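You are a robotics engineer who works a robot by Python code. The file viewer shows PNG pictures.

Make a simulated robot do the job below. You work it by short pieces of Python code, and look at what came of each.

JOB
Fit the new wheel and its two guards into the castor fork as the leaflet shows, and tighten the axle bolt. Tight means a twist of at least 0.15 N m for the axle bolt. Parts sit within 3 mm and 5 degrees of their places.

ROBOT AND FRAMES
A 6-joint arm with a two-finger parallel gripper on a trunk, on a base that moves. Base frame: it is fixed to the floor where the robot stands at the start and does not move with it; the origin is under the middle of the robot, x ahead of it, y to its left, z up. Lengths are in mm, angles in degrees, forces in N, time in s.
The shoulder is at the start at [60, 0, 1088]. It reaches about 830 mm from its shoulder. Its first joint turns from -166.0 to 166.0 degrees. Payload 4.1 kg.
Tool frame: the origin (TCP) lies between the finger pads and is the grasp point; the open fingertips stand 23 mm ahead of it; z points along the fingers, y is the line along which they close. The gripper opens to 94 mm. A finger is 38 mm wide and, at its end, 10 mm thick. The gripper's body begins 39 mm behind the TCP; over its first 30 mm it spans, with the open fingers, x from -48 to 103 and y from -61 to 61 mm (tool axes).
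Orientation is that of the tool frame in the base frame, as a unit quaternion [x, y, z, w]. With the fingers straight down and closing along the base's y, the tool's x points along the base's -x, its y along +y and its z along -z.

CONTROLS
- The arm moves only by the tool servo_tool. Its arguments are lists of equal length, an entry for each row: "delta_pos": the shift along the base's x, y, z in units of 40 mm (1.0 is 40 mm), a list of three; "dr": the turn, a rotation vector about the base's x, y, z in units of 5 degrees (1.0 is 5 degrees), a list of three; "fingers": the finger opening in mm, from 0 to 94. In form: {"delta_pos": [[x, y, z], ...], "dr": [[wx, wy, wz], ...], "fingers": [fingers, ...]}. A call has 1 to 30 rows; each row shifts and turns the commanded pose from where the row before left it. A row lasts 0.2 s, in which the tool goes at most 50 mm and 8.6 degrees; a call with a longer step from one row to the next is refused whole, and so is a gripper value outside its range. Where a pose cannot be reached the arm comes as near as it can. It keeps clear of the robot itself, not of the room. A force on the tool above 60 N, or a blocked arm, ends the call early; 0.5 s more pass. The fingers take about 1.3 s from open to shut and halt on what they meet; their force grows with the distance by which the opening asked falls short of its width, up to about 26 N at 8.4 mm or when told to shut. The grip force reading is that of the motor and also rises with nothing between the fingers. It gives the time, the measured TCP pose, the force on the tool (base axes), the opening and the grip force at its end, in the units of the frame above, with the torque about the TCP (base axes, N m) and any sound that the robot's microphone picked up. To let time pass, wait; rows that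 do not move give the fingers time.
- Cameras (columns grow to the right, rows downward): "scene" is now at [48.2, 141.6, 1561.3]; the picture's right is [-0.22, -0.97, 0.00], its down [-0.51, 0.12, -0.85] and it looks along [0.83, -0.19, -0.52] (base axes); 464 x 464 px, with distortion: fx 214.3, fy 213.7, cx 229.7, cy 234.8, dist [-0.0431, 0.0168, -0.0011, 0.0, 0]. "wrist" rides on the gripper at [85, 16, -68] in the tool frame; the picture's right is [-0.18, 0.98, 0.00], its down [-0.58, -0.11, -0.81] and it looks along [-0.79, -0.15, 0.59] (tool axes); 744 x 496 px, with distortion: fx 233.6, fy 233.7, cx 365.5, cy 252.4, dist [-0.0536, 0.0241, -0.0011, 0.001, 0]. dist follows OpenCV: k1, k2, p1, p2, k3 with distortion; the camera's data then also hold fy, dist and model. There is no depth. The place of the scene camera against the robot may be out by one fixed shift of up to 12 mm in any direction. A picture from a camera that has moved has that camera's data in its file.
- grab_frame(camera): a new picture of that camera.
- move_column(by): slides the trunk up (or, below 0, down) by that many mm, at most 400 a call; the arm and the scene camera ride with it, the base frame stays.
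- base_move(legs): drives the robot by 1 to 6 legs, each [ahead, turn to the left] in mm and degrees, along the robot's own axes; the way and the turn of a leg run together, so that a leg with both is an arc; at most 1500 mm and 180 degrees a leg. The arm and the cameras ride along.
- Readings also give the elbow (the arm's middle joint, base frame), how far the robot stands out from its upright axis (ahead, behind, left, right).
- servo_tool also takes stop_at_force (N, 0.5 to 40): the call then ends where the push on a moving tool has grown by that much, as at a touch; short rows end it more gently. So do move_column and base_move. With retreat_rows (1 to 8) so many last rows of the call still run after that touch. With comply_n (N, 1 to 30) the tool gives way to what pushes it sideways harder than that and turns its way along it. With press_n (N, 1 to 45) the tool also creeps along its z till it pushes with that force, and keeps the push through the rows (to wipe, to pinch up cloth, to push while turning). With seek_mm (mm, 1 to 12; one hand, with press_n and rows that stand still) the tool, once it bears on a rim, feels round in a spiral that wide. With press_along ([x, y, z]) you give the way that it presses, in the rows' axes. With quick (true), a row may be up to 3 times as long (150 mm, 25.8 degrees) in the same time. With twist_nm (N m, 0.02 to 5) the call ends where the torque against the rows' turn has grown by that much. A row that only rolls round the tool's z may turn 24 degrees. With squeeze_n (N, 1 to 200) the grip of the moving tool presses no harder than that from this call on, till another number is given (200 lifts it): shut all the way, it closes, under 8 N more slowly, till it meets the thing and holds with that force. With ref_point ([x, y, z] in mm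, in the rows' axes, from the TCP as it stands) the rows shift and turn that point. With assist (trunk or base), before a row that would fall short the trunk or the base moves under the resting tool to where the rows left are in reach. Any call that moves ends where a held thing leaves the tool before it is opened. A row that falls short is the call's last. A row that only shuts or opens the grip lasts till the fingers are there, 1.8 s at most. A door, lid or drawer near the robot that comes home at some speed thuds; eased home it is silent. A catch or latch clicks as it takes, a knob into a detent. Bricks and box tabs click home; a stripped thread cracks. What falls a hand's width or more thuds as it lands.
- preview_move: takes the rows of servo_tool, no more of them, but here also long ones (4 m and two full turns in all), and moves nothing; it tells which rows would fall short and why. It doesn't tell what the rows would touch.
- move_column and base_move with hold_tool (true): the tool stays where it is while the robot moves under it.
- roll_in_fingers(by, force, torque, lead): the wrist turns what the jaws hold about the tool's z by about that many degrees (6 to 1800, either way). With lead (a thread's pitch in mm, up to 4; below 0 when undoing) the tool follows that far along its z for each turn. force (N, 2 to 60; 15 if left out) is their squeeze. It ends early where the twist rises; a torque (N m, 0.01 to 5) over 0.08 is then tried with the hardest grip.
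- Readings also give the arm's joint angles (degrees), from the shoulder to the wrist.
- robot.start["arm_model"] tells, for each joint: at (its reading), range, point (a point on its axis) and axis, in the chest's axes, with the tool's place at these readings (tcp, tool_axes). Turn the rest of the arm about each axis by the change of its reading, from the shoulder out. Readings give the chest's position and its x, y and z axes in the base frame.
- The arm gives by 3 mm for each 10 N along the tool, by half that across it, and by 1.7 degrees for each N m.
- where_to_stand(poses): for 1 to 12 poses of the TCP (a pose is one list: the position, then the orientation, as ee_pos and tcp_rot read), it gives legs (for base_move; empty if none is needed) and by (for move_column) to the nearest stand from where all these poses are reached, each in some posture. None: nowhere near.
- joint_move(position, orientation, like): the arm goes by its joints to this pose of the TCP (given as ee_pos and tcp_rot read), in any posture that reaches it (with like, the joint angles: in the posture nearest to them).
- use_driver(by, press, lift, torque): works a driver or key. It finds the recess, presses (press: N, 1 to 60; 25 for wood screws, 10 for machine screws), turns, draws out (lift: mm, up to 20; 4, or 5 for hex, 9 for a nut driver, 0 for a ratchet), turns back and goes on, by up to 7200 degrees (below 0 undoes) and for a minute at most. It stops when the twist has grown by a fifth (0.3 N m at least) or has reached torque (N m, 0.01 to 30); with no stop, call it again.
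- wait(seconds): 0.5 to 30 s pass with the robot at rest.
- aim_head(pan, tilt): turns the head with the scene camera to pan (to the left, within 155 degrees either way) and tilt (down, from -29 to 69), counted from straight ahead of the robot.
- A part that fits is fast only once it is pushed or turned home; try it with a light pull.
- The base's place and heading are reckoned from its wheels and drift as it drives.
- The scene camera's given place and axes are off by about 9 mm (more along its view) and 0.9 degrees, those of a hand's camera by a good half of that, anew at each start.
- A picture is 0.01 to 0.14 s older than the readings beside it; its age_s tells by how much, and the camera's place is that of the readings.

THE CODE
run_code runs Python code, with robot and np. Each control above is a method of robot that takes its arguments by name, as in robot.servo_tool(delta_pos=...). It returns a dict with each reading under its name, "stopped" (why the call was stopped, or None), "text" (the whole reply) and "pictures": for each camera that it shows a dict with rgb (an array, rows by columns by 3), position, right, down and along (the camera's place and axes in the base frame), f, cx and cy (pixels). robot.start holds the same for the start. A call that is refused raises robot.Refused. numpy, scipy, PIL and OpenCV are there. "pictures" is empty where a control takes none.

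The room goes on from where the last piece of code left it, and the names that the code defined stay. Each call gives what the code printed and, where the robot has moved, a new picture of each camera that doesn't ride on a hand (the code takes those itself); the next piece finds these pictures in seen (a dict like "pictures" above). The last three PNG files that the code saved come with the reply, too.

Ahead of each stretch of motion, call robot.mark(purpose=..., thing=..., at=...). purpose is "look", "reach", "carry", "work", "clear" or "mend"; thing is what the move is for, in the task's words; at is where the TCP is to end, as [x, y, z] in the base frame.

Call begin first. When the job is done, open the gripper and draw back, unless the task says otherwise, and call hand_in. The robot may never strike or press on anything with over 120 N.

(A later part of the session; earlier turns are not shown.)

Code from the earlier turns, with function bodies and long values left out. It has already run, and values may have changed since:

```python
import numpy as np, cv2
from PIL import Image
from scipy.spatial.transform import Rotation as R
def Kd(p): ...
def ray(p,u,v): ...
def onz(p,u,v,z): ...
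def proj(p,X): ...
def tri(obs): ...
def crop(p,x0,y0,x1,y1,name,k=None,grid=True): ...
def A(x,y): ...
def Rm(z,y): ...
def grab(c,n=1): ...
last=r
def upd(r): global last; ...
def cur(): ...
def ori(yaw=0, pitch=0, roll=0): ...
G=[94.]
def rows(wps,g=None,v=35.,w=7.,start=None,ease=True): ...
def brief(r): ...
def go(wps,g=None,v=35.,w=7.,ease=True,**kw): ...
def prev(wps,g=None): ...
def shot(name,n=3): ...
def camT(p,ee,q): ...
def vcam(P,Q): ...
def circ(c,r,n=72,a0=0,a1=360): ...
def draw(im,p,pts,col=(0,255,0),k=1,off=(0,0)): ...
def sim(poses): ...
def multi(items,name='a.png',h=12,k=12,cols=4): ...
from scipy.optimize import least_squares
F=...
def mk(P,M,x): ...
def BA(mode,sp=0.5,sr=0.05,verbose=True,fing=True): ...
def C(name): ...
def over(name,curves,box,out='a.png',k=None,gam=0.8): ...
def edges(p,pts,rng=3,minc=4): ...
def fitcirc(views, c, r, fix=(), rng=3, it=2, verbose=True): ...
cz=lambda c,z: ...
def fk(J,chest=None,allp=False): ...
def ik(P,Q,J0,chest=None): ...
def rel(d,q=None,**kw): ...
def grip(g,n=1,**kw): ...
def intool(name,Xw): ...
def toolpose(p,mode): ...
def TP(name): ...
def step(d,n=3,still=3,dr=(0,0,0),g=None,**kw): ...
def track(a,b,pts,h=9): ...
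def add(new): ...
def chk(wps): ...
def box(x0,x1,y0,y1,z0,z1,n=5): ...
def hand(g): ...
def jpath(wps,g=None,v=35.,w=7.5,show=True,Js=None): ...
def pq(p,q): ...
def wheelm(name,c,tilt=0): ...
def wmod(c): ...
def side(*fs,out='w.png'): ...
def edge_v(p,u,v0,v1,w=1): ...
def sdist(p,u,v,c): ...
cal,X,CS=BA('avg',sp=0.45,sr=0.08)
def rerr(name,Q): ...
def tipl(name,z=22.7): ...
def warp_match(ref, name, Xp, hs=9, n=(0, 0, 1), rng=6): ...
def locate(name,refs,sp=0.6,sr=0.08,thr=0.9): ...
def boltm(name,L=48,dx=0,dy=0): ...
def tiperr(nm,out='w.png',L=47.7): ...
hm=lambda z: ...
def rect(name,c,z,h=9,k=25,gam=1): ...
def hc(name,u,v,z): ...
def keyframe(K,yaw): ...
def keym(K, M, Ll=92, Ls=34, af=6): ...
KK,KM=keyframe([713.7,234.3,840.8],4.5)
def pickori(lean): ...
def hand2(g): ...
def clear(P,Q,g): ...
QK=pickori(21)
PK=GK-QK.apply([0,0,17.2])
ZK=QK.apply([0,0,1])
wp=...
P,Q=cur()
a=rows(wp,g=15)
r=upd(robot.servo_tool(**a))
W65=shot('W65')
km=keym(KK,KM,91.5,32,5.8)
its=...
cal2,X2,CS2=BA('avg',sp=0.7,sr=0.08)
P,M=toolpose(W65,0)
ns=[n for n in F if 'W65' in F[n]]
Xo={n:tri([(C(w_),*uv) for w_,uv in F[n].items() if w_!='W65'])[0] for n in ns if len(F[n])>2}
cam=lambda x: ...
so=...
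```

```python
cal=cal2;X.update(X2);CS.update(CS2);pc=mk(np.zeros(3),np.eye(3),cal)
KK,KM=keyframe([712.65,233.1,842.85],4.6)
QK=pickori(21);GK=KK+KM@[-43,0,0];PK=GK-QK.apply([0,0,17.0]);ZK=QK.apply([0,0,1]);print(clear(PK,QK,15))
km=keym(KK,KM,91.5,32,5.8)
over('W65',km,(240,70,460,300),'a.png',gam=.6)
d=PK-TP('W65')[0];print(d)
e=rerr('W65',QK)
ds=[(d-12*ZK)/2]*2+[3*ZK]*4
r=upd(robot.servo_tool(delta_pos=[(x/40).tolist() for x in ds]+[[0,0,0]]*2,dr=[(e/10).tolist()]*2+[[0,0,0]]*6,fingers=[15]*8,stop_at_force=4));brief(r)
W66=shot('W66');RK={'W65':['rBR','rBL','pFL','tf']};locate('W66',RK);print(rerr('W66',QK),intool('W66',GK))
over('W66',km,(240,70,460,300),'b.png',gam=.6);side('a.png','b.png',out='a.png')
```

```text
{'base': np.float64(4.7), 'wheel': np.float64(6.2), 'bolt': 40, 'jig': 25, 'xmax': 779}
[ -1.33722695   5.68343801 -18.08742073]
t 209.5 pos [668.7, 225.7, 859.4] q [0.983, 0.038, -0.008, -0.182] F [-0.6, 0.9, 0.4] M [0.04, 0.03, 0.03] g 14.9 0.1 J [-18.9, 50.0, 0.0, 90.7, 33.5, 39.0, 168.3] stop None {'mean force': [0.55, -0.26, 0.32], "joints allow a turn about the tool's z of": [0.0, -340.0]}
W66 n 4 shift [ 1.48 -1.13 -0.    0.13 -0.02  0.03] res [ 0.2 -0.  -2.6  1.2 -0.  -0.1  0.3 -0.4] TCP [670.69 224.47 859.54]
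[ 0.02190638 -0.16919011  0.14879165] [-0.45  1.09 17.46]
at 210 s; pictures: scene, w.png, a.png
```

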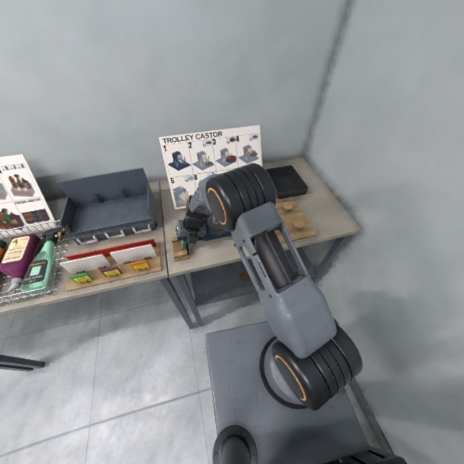

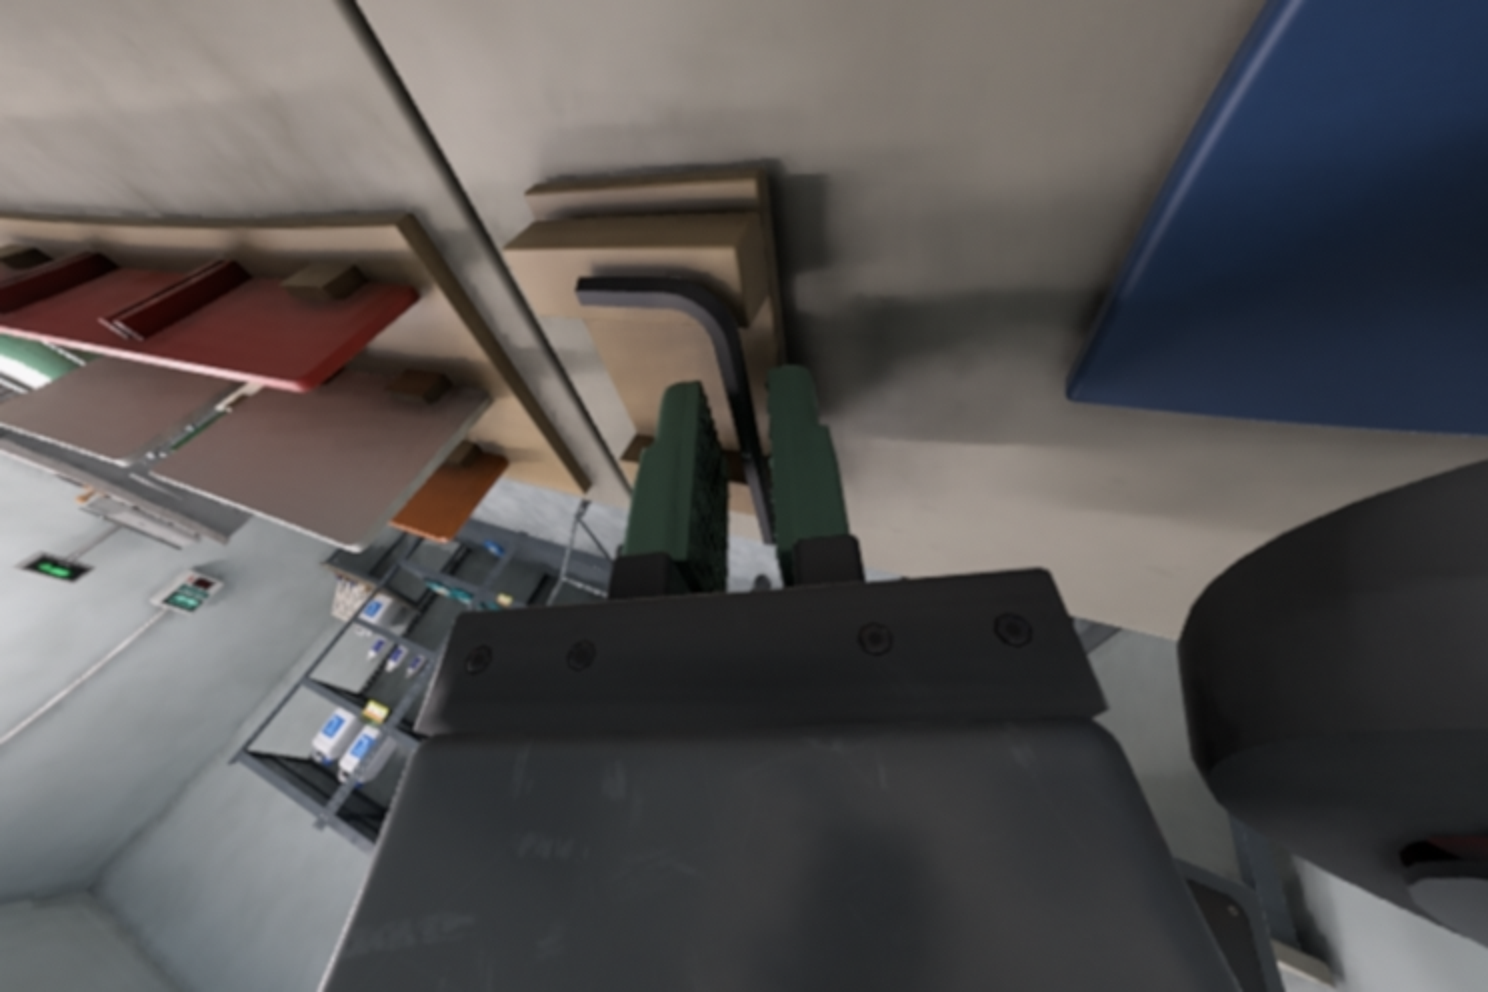

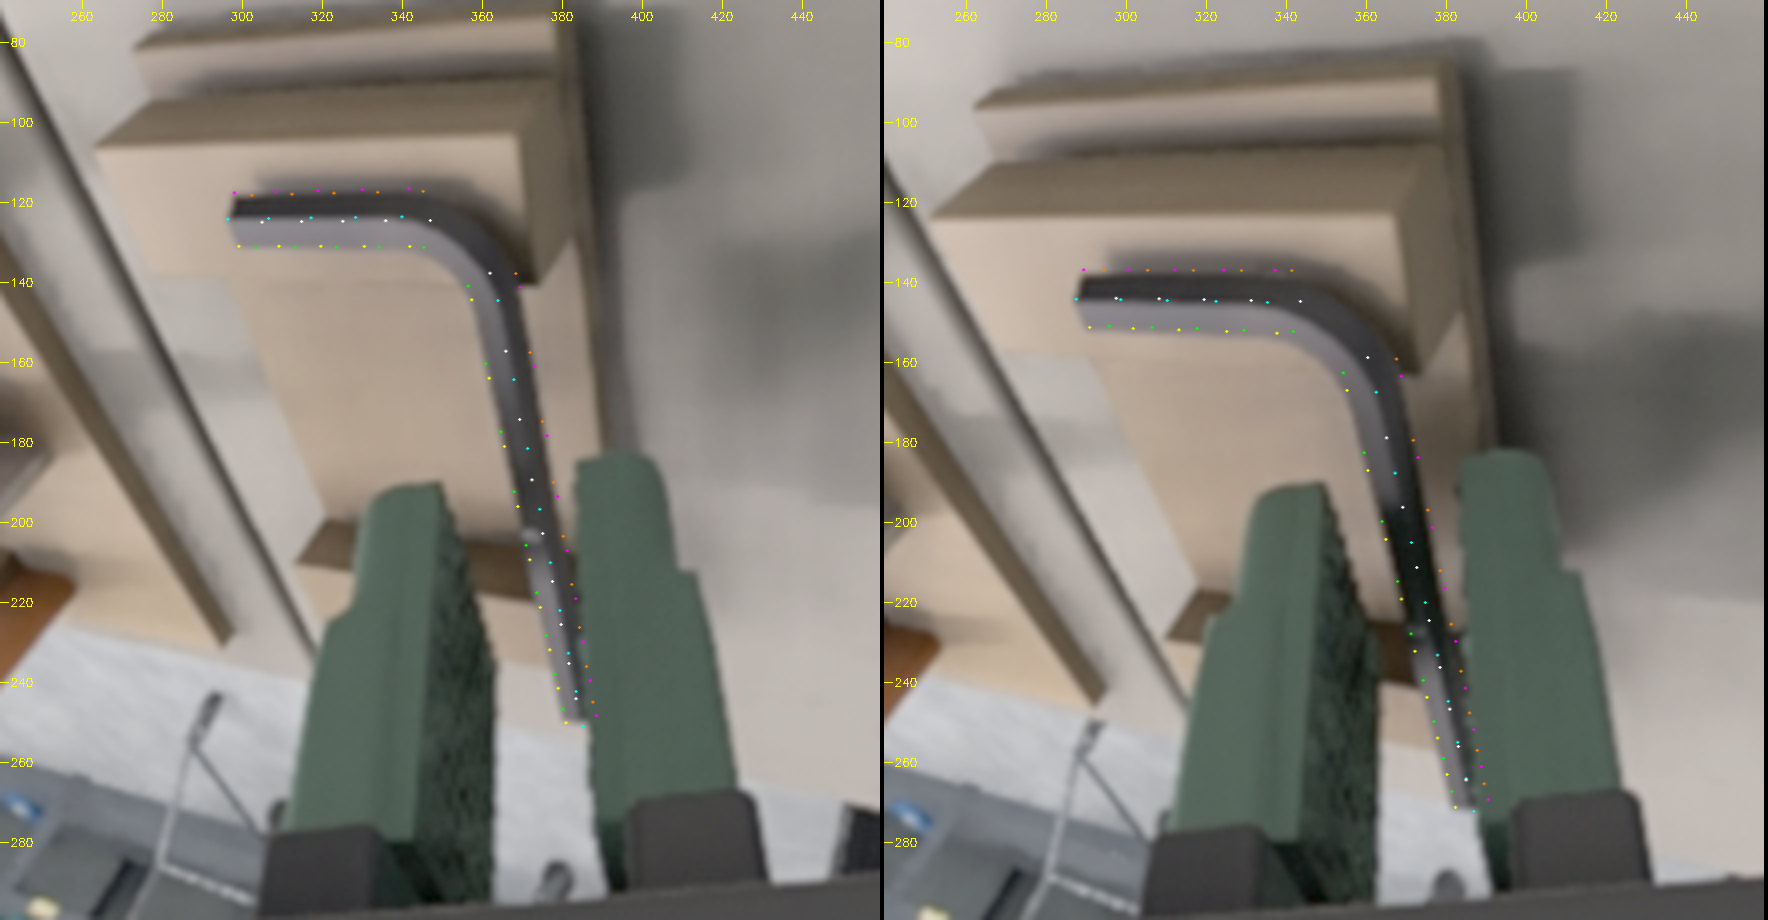

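```python
r=grip(0)
W67=shot('W67')
robot.mark(purpose='carry',thing='hex key',at=[728,60,953])
P,Q=cur()
r=go([(P+[0,2,15],Q),(P+[0,0,55],R.from_euler('z',8,degrees=True)*Q)],v=15)
W68=shot('W68')
def keyT(name,x=42.5,z=17.5,roll=30,yaw=0,y=0):
    # the key in the hand: corner at (x,y,z); roll of the short arm from -y toward +z; yaw about the tool's y
    P,M=TP(name);a_=np.radians(roll)
    B=np.array([[1,0,0],[0,-np.cos(a_),np.sin(a_)],[0,-np.sin(a_),-np.cos(a_)]]).T
    Ry=R.from_euler('y',yaw,degrees=True).as_matrix()
    return P+M@(Ry@[x,y,0]+[0,0,z]),M@Ry@B
over('W67',keym(*keyT('W67',roll=21),91,32,5.6),(270,115,410,290),'a.png',gam=.6);over('W68',keym(*keyT('W68',roll=30),91,32,5.6),(270,115,410,290),'b.png',gam=.6);side('a.png','b.png')
```

```text
t 210.3 pos [668.7, 225.8, 859.3] q [0.983, 0.038, -0.008, -0.182] F [0.5, -0.4, 0.7] M [0.04, 0.0, -0.02] g 5.8 26.2 J [-18.9, 50.0, 0.0, 90.7, 33.5, 38.9, 168.3] stop None {'mean force': [0.2, -0.03, 0.11], "joints allow a turn about the tool's z of": [0.0, -340.0]}
t 211.8 pos [669.6, 226.1, 913.1] q [0.978, 0.108, -0.02, -0.18] F [-0.5, 0.1, -0.9] M [-0.01, -0.01, 0.0] g 5.8 25.1 J [-18.7, 44.3, 0.0, 89.5, 28.6, 47.5, 166.4] stop None {"joints allow a turn about the tool's z of": [0.0, -340.0]}
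at 212 s; pictures: scene, w.png
```

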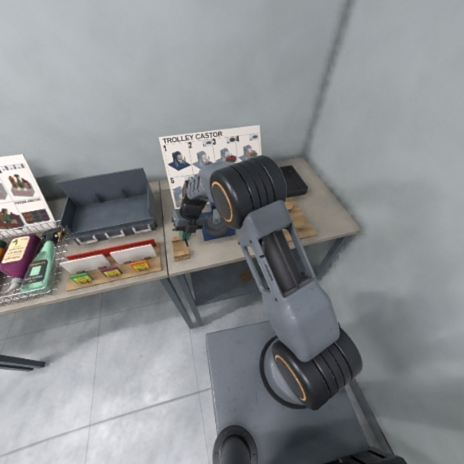

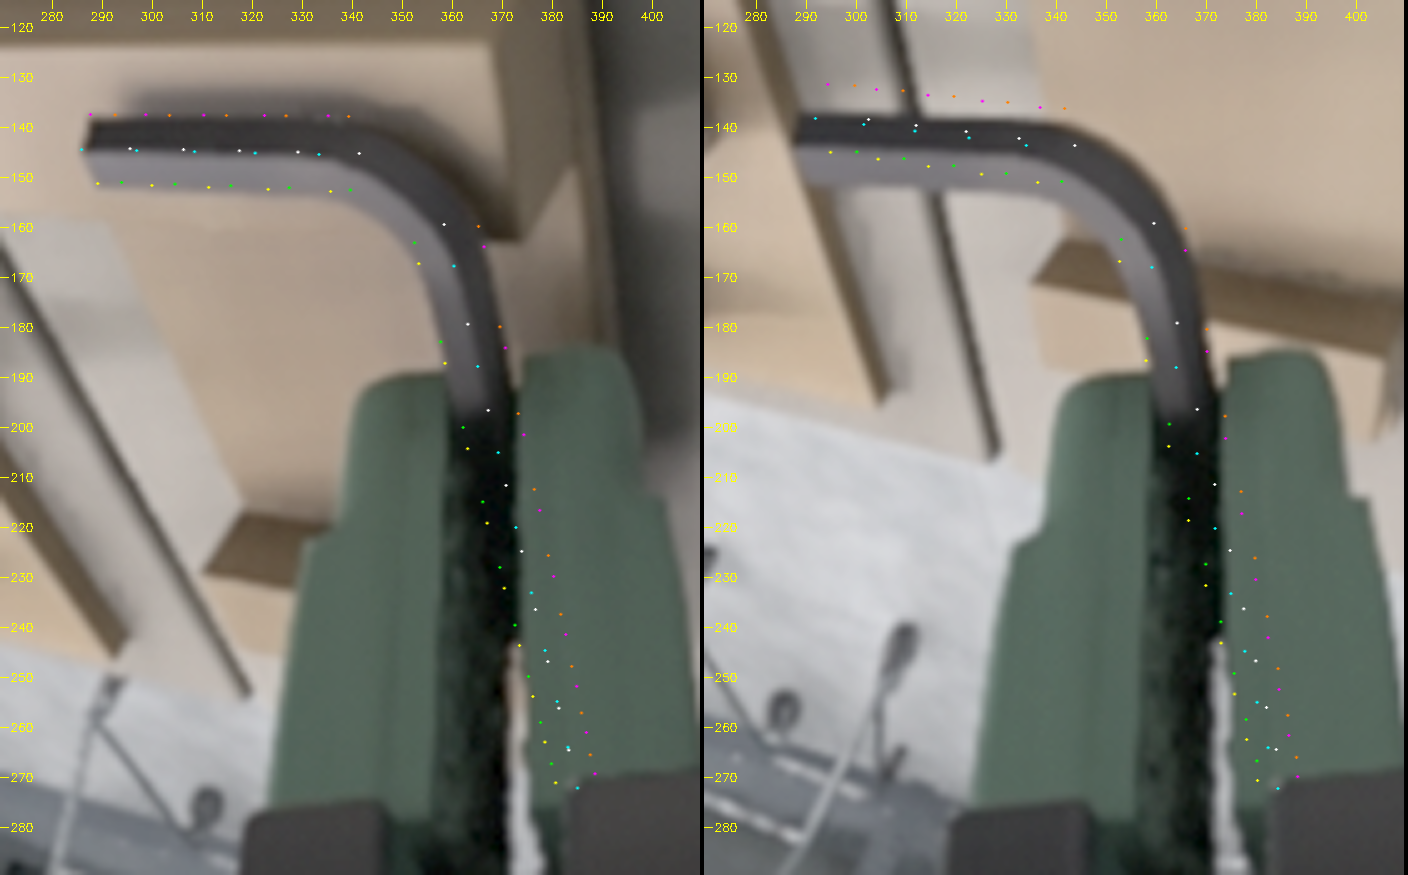

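```python
def hexov(im,ang,af=6.3,k=25):
    c=im.shape[0]/2;im=im.copy()
    for j in range(6):
        a_=np.radians(ang+30+60*j);rc=af/np.sqrt(3)
        for f in(1,1.25): cv2.circle(im,(int(c-k*rc*f*np.sin(a_)),int(c-k*rc*f*np.cos(a_))),2,(255,0,0),-1)
    return im
ims=[rect('W53',hc('W53',372.3,221.0,883.4),883.4,gam=.7),rect('W62',hc('W62',372.2,222.8,915.6),915.6,gam=.7),rect('W64',hc('W64',371.8,220.8,915.6),915.6,gam=.7)]
Image.fromarray(np.vstack([np.hstack(ims),np.hstack([hexov(i,-20) for i in ims])])).save('a.png')
over('W64',[],(350,200,395,240),'w.png',gam=.7)
```

```text
at 212 s; pictures: a.png, w.png
```

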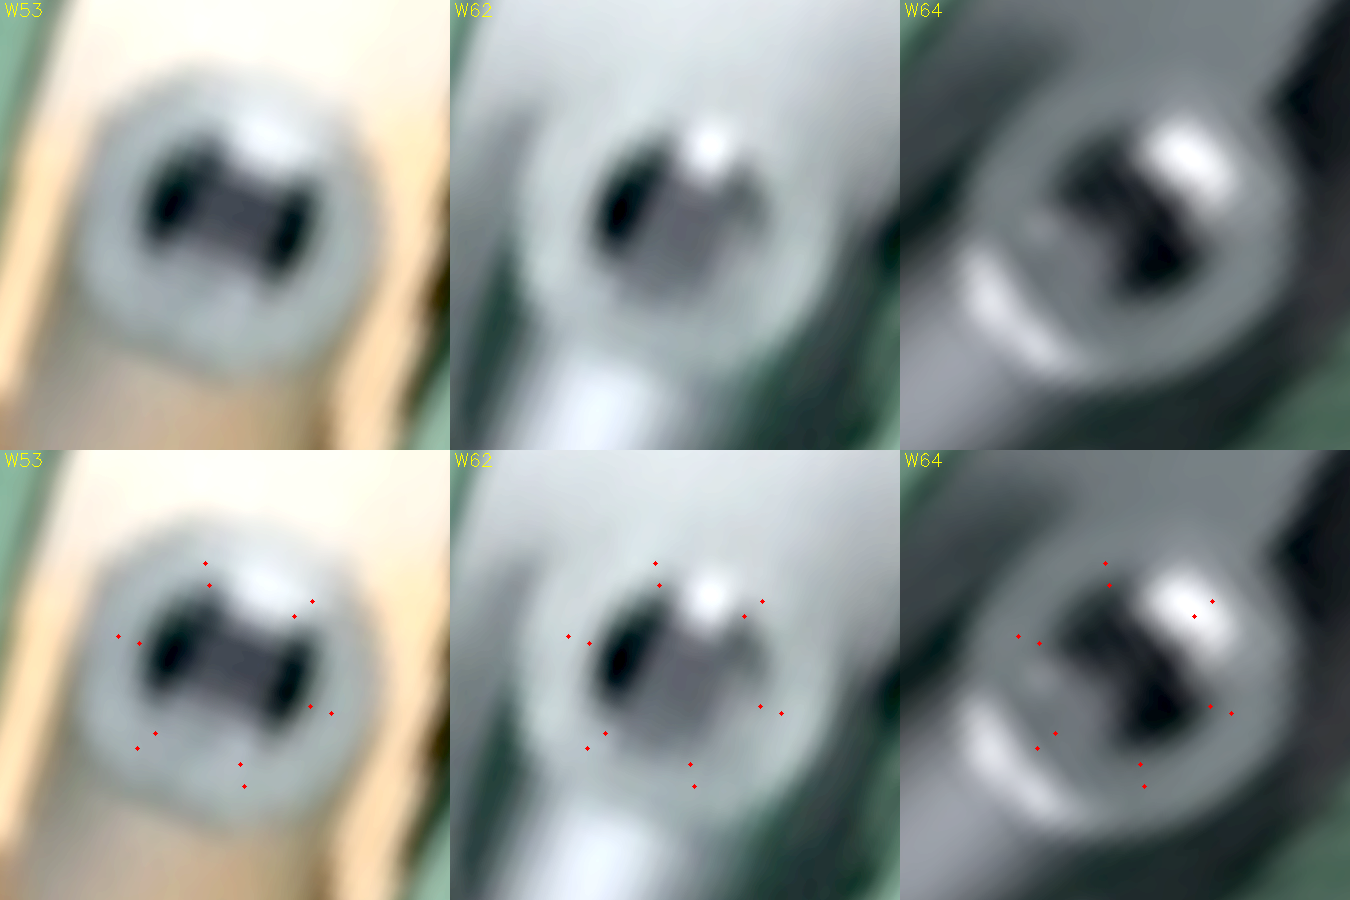

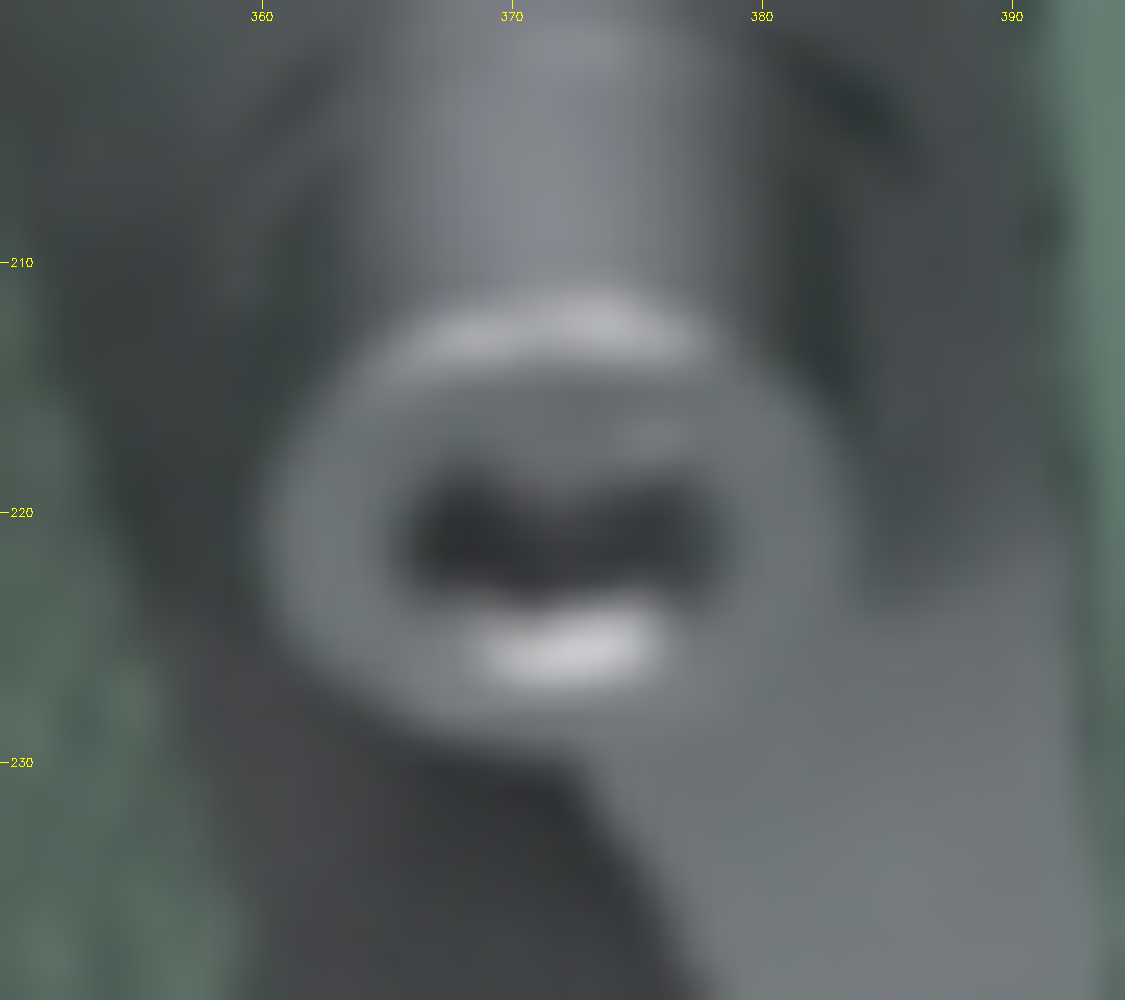

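```python
def tipT(roll,x=42.3,z=17.5): return np.array([x,-32*np.cos(np.radians(roll)),z+32*np.sin(np.radians(roll))])
_h2=hand2
KP=np.array([[x,0,17.5] for x in np.linspace(-49,45,8)]+[tipT(26)])
hand2=lambda g:np.vstack([_h2(g),KP])
_cl=clear
clear=lambda P,Q,g:{k:float(v) for k,v in _cl(P,Q,g).items()}
HD=np.array([710.3,103.15,915.6]);QB=ori(-8,60,90);PB=HD-QB.apply(tipT(30));print(PB)
a=jpath([([680,150,975],R.from_euler('z',45,degrees=True)*pickori(40)),(PB+[0,0,12],QB)],g=0,Js=[[-16,30,0,105,28,5,125],[-14,28,0,126,30,-39,77]])
print(robot.preview_move(**a)['text'],len(a['dr']))
a2=jpath([(PB+[0,0,12],QB)],g=0,Js=[[-14,28,0,126,30,-39,77]])
print(robot.preview_move(**a2)['text'],len(a2['dr']))
```

```text
[689.40502501  63.37089091 956.35      ]
wp [ -7.8  51.6   0.   69.5  28.7  88.3 129.7] 0.0
wp [-14.3  27.7   0.  127.6  32.3 -37.9  75.1] 0.0
[671. 223. 916.] [-18.  45.   0.  88.  29.  50. 165.] {'base': 64.3, 'wheel': 39.2, 'bolt': 63.0, 'jig': 61.0, 'xmax': 789.0}
[672. 215. 923.] [-17.  46.   0.  85.  29.  56. 161.] {'base': 70.4, 'wheel': 40.9, 'bolt': 57.0, 'jig': 61.0, 'xmax': 796.0}
[674. 202. 934.] [-15.  48.   0.  81.  29.  65. 155.] {'base': 81.0, 'wheel': 46.1, 'bolt': 49.0, 'jig': 60.0, 'xmax': 805.0}
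[677. 187. 946.] [-12.  49.   0.  77.  29.  73. 149.] {'base': 93.4, 'wheel': 48.2, 'bolt': 46.0, 'jig': 56.0, 'xmax': 811.0}
[678. 171. 959.] [-10.  50.   0.  74.  29.  80. 143.] {'base': 106.7, 'wheel': 46.2, 'bolt': 49.0, 'jig': 57.0, 'xmax': 818.0}
[680. 156. 970.] [ -9.  51.   0.  71.  29.  86. 136.] {'base': 118.8, 'wheel': 50.2, 'bolt': 55.0, 'jig': 61.0, 'xmax': 829.0}
[680. 150. 975.] [ -8.  52.   0.  70.  29.  88. 129.] {'base': 124.8, 'wheel': 52.8, 'bolt': 58.0, 'jig': 65.0, 'xmax': 833.0}
[681. 150. 974.] [ -8.  51.   0.  70.  29.  87. 122.] {'base': 121.4, 'wheel': 49.1, 'bolt': 55.0, 'jig': 66.0, 'xmax': 832.0}
[684. 151. 969.] [ -8.  51.   0.  72.  29.  84. 115.] {'base': 114.8, 'wheel': 42.0, 'bolt': 50.0, 'jig': 62.0, 'xmax': 827.0}
[689. 153. 961.] [ -8.  50.   0.  74.  29.  78. 108.] {'base': 105.7, 'wheel': 32.7, 'bolt': 42.0, 'jig': 55.0, 'xmax': 819.0}
[695. 153. 952.] [ -8.  48.   0.  77.  29.  71. 102.] {'base': 94.9, 'wheel': 21.9, 'bolt': 34.0, 'jig': 46.0, 'xmax': 807.0}
[701. 153. 942.] [-9. 47.  0. 81. 30. 63. 98.] {'base': 83.2, 'wheel': 10.2, 'bolt': 24.0, 'jig': 39.0, 'xmax': 793.0}
[707. 151. 934.] [-9. 45.  0. 85. 30. 55. 94.] {'base': 73.5, 'wheel': 0.5, 'bolt': 13.0, 'jig': 34.0, 'xmax': 778.0}
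[713. 148. 927.] [-9. 43.  0. 89. 30. 46. 90.] {'base': 66.4, 'wheel': -6.6, 'bolt': 3.0, 'jig': 33.0, 'xmax': 771.0}
[717. 142. 922.] [-10.  42.   0.  93.  31.  37.  88.] {'base': 62.2, 'wheel': -10.8, 'bolt': -6.0, 'jig': 30.0, 'xmax': 766.0}
[721. 135. 919.] [-10.  40.   0.  97.  31.  28.  85.] {'base': 61.0, 'wheel': -12.0, 'bolt': 4.0, 'jig': 25.0, 'xmax': 760.0}
[722. 127. 919.] [-11.  38.   0. 102.  31.  18.  83.] {'base': 62.8, 'wheel': -10.2, 'bolt': 1.0, 'jig': 18.0, 'xmax': 755.0}
[722. 118. 921.] [-11.  36.   0. 106.  31.   9.  81.] {'base': 65.9, 'wheel': -7.1, 'bolt': -6.0, 'jig': 15.0, 'xmax': 748.0}
[720. 107. 926.] [-12.  35.   0. 110.  31.  -0.  80.] {'base': 67.3, 'wheel': -1.5, 'bolt': -2.0, 'jig': 14.0, 'xmax': 743.0}
[716.  97. 933.] [-12.  33.   0. 114.  32. -10.  78.] {'base': 71.5, 'wheel': -1.5, 'bolt': 2.0, 'jig': 19.0, 'xmax': 741.0}
[710.  86. 942.] [-13.  31.   0. 119.  32. -19.  77.] {'base': 78.6, 'wheel': 5.6, 'bolt': 7.0, 'jig': 31.0, 'xmax': 736.0}
[701.  74. 954.] [-14.  29.   0. 123.  32. -28.  76.] {'base': 88.6, 'wheel': 15.6, 'bolt': 8.0, 'jig': 42.0, 'xmax': 728.0}
[694.  67. 964.] [-14.  28.   0. 126.  32. -35.  75.] {'base': 97.3, 'wheel': 24.3, 'bolt': 7.0, 'jig': 46.0, 'xmax': 721.0}
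[689.  63. 968.] [-14.  28.   0. 128.  32. -38.  75.] {'base': 101.7, 'wheel': 28.7, 'bolt': 12.0, 'jig': 50.0, 'xmax': 717.0}
every row is in reach 24
wp [-14.3  27.7   0.  127.6  32.3 -37.9  75.1] 0.0
[672. 224. 912.] [-19.  44.   0.  90.  29.  46. 164.] {'base': 60.1, 'wheel': 37.7, 'bolt': 63.0, 'jig': 62.0, 'xmax': 786.0}
[677. 219. 910.] [-19.  43.   0.  92.  29.  41. 160.] {'base': 56.9, 'wheel': 34.0, 'bolt': 57.0, 'jig': 65.0, 'xmax': 786.0}
[683. 211. 908.] [-18.  42.   0.  95.  29.  35. 154.] {'base': 53.6, 'wheel': 27.7, 'bolt': 49.0, 'jig': 61.0, 'xmax': 788.0}
[688. 202. 907.] [-18.  41.   0.  97.  29.  30. 147.] {'base': 50.6, 'wheel': 21.6, 'bolt': 39.0, 'jig': 57.0, 'xmax': 788.0}
[693. 192. 907.] [-18.  40.   0. 100.  30.  24. 141.] {'base': 47.4, 'wheel': 21.4, 'bolt': 30.0, 'jig': 55.0, 'xmax': 785.0}
[697. 182. 909.] [-17.  39.   0. 103.  30.  18. 135.] {'base': 46.2, 'wheel': 11.0, 'bolt': 23.0, 'jig': 56.0, 'xmax': 781.0}
[701. 171. 911.] [-17.  38.   0. 105.  30.  12. 128.] {'base': 46.9, 'wheel': 1.6, 'bolt': 21.0, 'jig': 57.0, 'xmax': 775.0}
[703. 160. 914.] [-17.  36.   0. 108.  30.   6. 122.] {'base': 49.7, 'wheel': -8.4, 'bolt': 26.0, 'jig': 52.0, 'xmax': 767.0}
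[705. 148. 918.] [-16.  35.   0. 110.  31.   1. 116.] {'base': 54.3, 'wheel': -12.4, 'bolt': 16.0, 'jig': 43.0, 'xmax': 758.0}
[706. 136. 923.] [-16.  34.   0. 113.  31.  -5. 110.] {'base': 60.9, 'wheel': -12.1, 'bolt': 4.0, 'jig': 35.0, 'xmax': 748.0}
[706. 124. 929.] [-16.  33.   0. 115.  31. -11. 104.] {'base': 69.3, 'wheel': -3.7, 'bolt': -3.0, 'jig': 31.0, 'xmax': 737.0}
[705. 112. 935.] [-15.  32.   0. 118.  31. -16.  98.] {'base': 79.4, 'wheel': 6.4, 'bolt': -4.0, 'jig': 31.0, 'xmax': 733.0}
[702.  99. 942.] [-15.  31.   0. 120.  32. -22.  92.] {'base': 87.6, 'wheel': 14.6, 'bolt': 2.0, 'jig': 36.0, 'xmax': 731.0}
[699.  87. 950.] [-15.  30.   0. 123.  32. -27.  87.] {'base': 91.6, 'wheel': 18.6, 'bolt': 14.0, 'jig': 44.0, 'xmax': 727.0}
[695.  75. 959.] [-15.  29.   0. 125.  32. -32.  81.] {'base': 96.2, 'wheel': 23.2, 'bolt': 12.0, 'jig': 46.0, 'xmax': 723.0}
[691.  67. 965.] [-14.  28.   0. 127.  32. -36.  77.] {'base': 100.0, 'wheel': 27.0, 'bolt': 10.0, 'jig': 48.0, 'xmax': 719.0}
[689.  63. 968.] [-14.  28.   0. 128.  32. -38.  75.] {'base': 101.7, 'wheel': 28.7, 'bolt': 12.0, 'jig': 50.0, 'xmax': 717.0}
every row is in reach 17
at 212 s; pictures: scene
```

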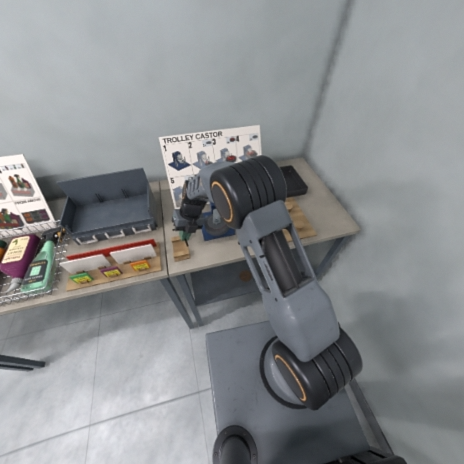

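```python
Ja=np.array(last['joint angles']);Jb=np.array([-14.3,27.7,0,127.6,32.3,-37.9,75.1])
wps=[];Js=[]
for f_,dz in((.25,48),(.55,62),(.85,35)):
    J=Ja+(Jb-Ja)*f_;p_,m_=fk(J);J2=J.copy();J2[1]-=np.degrees(dz/520);p2,m2=fk(J2)
    J2[3]+=np.degrees(0.0);wps.append((p2,R.from_matrix(m2)));Js.append(J2)
a=jpath(wps+[(PB+[0,0,12],QB)],g=0,Js=Js+[Jb],w=6.5)
t=robot.preview_move(**a)['text'];print(t,len(a['dr']))
```

```text
wp [-17.6  34.9   0.   99.   29.5  26.2 143.6] 0.0
wp [-16.3  28.3   0.  110.5  30.6   0.5 116.2] 0.0
wp [-15.   26.3   0.  121.9  31.7 -25.1  88.8] 0.0
wp [-14.3  27.7   0.  127.6  32.3 -37.9  75.1] 0.0
[673. 225. 917.] [-19.  44.   0.  90.  29.  46. 165.] {'base': 64.7, 'wheel': 41.8, 'bolt': 65.0, 'jig': 65.0, 'xmax': 787.0}
[679. 222. 924.] [-19.  42.   0.  91.  29.  43. 162.] {'base': 70.8, 'wheel': 46.9, 'bolt': 64.0, 'jig': 73.0, 'xmax': 788.0}
[686. 217. 934.] [-18.  40.   0.  93.  29.  39. 157.] {'base': 79.5, 'wheel': 51.6, 'bolt': 63.0, 'jig': 75.0, 'xmax': 792.0}
[693. 211. 943.] [-18.  38.   0.  95.  29.  34. 152.] {'base': 87.2, 'wheel': 55.2, 'bolt': 62.0, 'jig': 80.0, 'xmax': 794.0}
[700. 205. 952.] [-18.  36.   0.  97.  29.  30. 148.] {'base': 91.8, 'wheel': 50.3, 'bolt': 60.0, 'jig': 86.0, 'xmax': 794.0}
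[705. 198. 958.] [-18.  35.   0.  99.  30.  25. 143.] {'base': 95.5, 'wheel': 44.0, 'bolt': 59.0, 'jig': 85.0, 'xmax': 792.0}
[710. 190. 965.] [-17.  33.   0. 102.  30.  21. 138.] {'base': 99.6, 'wheel': 36.2, 'bolt': 61.0, 'jig': 78.0, 'xmax': 789.0}
[714. 181. 971.] [-17.  32.   0. 104.  30.  16. 132.] {'base': 104.3, 'wheel': 33.2, 'bolt': 56.0, 'jig': 70.0, 'xmax': 784.0}
[717. 173. 976.] [-17.  30.   0. 106.  30.  11. 127.] {'base': 109.0, 'wheel': 36.0, 'bolt': 45.0, 'jig': 63.0, 'xmax': 778.0}
[719. 163. 980.] [-17.  29.   0. 108.  30.   6. 122.] {'base': 113.2, 'wheel': 40.2, 'bolt': 35.0, 'jig': 59.0, 'xmax': 770.0}
[720. 153. 982.] [-16.  28.   0. 110.  31.   1. 117.] {'base': 116.0, 'wheel': 43.0, 'bolt': 29.0, 'jig': 56.0, 'xmax': 762.0}
[720. 142. 983.] [-16.  28.   0. 112.  31.  -4. 111.] {'base': 118.2, 'wheel': 45.2, 'bolt': 28.0, 'jig': 54.0, 'xmax': 753.0}
[719. 131. 983.] [-16.  27.   0. 115.  31.  -9. 106.] {'base': 121.3, 'wheel': 48.3, 'bolt': 31.0, 'jig': 54.0, 'xmax': 748.0}
[717. 120. 984.] [-16.  27.   0. 117.  31. -14. 101.] {'base': 125.0, 'wheel': 52.0, 'bolt': 39.0, 'jig': 53.0, 'xmax': 746.0}
[714. 109. 984.] [-15.  26.   0. 119.  31. -19.  96.] {'base': 128.8, 'wheel': 55.8, 'bolt': 40.0, 'jig': 55.0, 'xmax': 742.0}
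[710.  98. 983.] [-15.  26.   0. 121.  32. -23.  91.] {'base': 128.8, 'wheel': 55.8, 'bolt': 43.0, 'jig': 58.0, 'xmax': 738.0}
[704.  86. 980.] [-15.  26.   0. 123.  32. -28.  85.] {'base': 122.2, 'wheel': 49.2, 'bolt': 41.0, 'jig': 53.0, 'xmax': 733.0}
[698.  75. 975.] [-15.  27.   0. 125.  32. -33.  80.] {'base': 112.7, 'wheel': 39.7, 'bolt': 25.0, 'jig': 49.0, 'xmax': 726.0}
[692.  67. 971.] [-14.  27.   0. 127.  32. -36.  77.] {'base': 105.3, 'wheel': 32.3, 'bolt': 15.0, 'jig': 48.0, 'xmax': 720.0}
[689.  63. 968.] [-14.  28.   0. 128.  32. -38.  75.] {'base': 101.7, 'wheel': 28.7, 'bolt': 12.0, 'jig': 50.0, 'xmax': 717.0}
every row is in reach 20
at 212 s; pictures: scene
```

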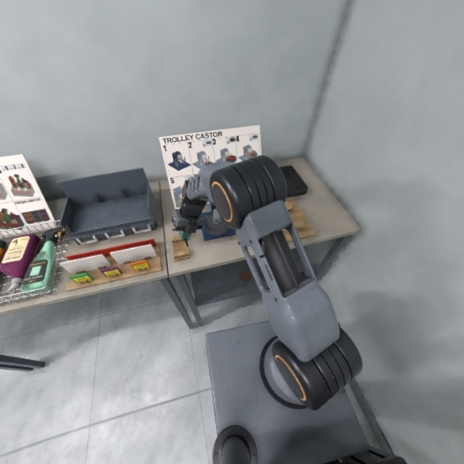

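```python
KWPS,KJS=wps,Js;K0=cur()
r=upd(robot.servo_tool(**a));brief(r)
W69=shot('W69');print(TP('W69')[0],rerr('W69',QB))
hm=lambda z:[circ(cz(HD,z),6.5,16),circ(cz(HD,907.6),8,20),circ(cz(HD,906.1),15,24),circ(cz(HD,901),35.75)]
over('W69',keym(*keyT('W69',roll=30),91,32,5.6)+hm(915.6),(220,90,390,210),'a.png',gam=.7)
```

```text
t 216.3 pos [689.6, 63.0, 969.8] q [0.657, 0.567, 0.328, 0.375] F [0.3, -0.9, 0.0] M [0.01, 0.01, -0.01] g 5.8 26.1 J [-13.9, 27.4, 0.0, 127.7, 32.1, -37.5, 75.5] stop None {"joints allow a turn about the tool's z of": [90.0, -240.0]}
[689.40735546  63.07298029 969.44632808] [-0.47595078 -0.06508838  0.0957846 ]
at 216 s; pictures: scene, w.png, a.png
```

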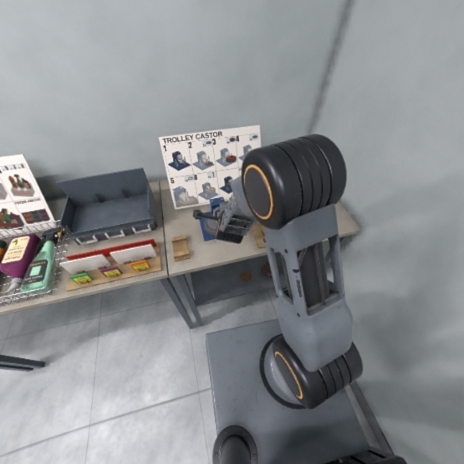

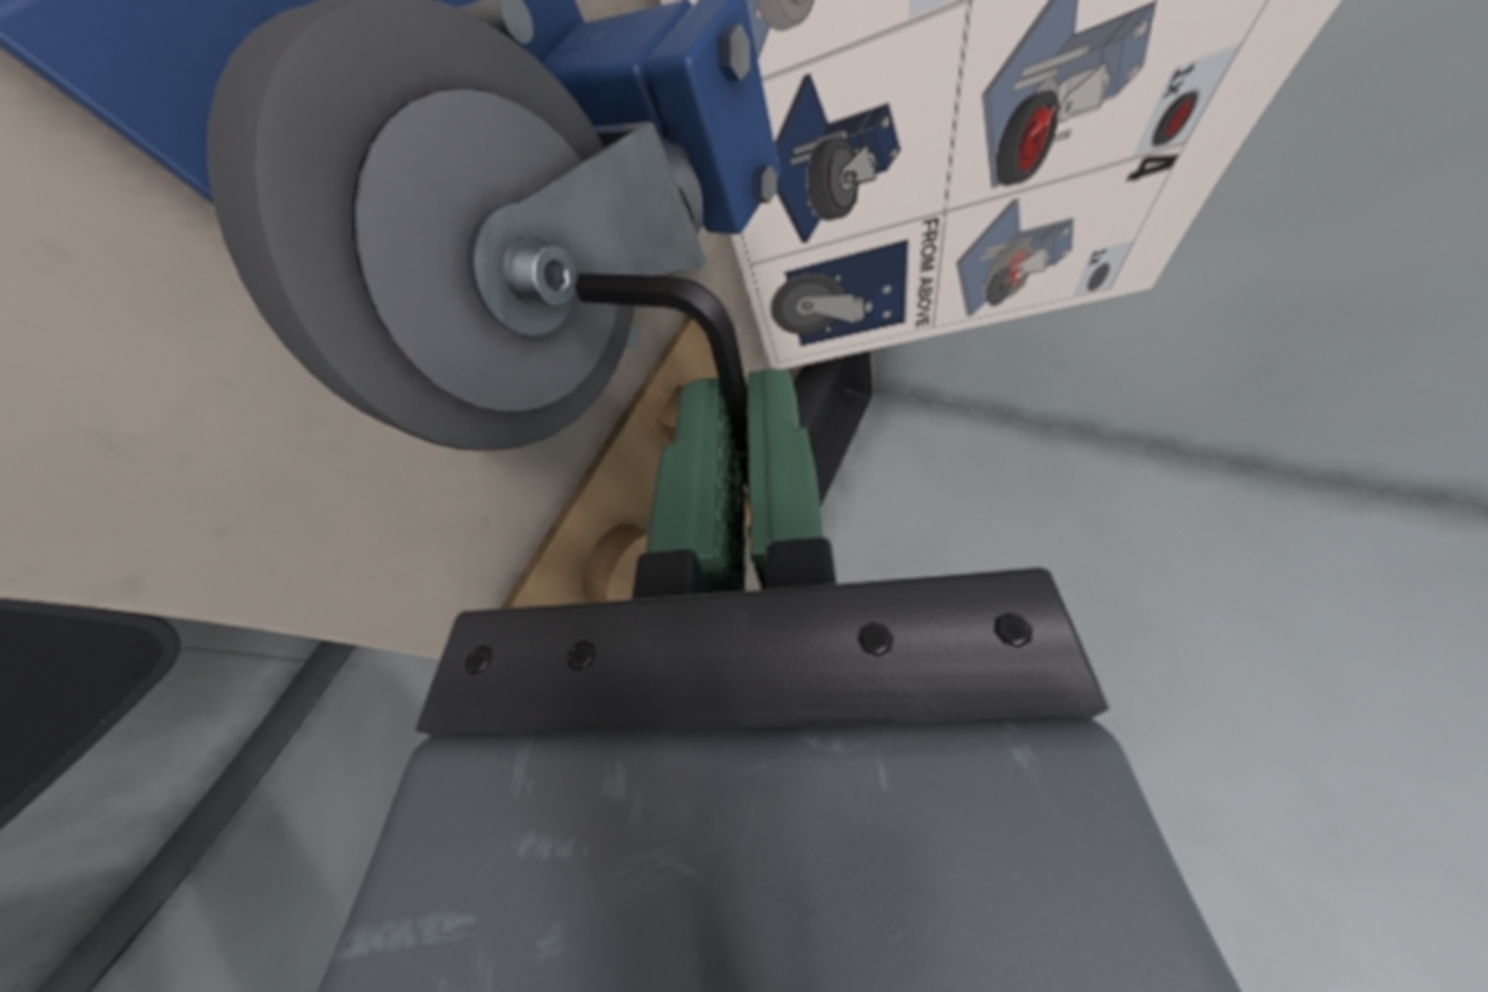

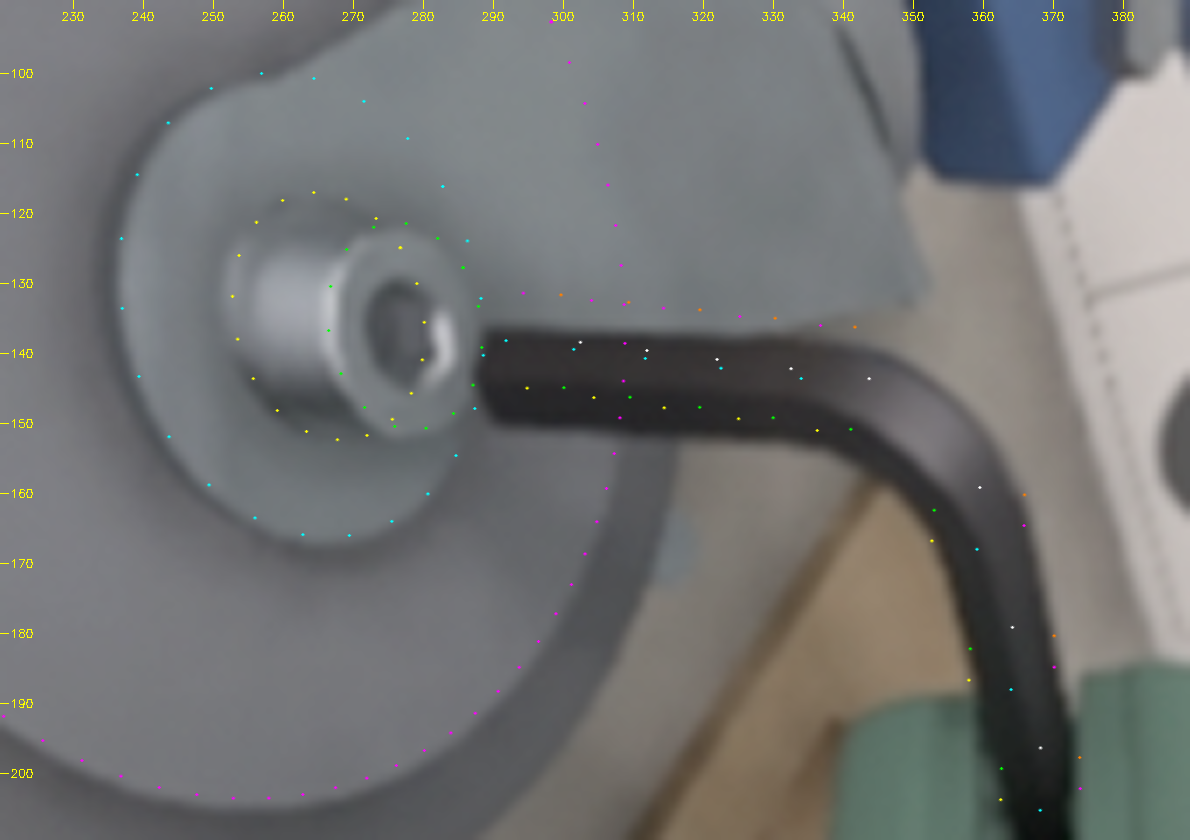

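```python
W69=shot('W69',8)
def fitstack(nm):
    # shift of the hand that makes the cheek's and guard's circles fit
    CS.pop(nm,None)
    g_=fitcirc({nm:[(30,270)]},cz(HD,901),35.75,rng=2.5,fix=(3,))
    c_=fitcirc({nm:[(70,230)]},cz(HD,906.1),15.05,rng=2,fix=(2,))
    return g_,c_
g_,c_=fitstack('W69')
print(onz(C('W69'),277.6,137.1,915.6))
im=rect('W69',hc('W69',277.6,137.1,915.6),915.6,gam=.9)
Image.fromarray(np.hstack([im,hexov(im,-20),hexov(im,-35)])).save('b.png')
over('W69',keym(*keyT('W69',x=42.3,roll=23.2),91,32,5.6)+hm(915.6)[:1],(255,115,345,165),'a.png',gam=.7)
```

```text
[709.83 102.34 900.96  35.75] n 48 med 0.08
[709.85 102.86 906.1   14.89] n 32 med 0.06
[709.98711637 103.03152176 915.6       ]
at 216 s; pictures: w.png, b.png, a.png
```

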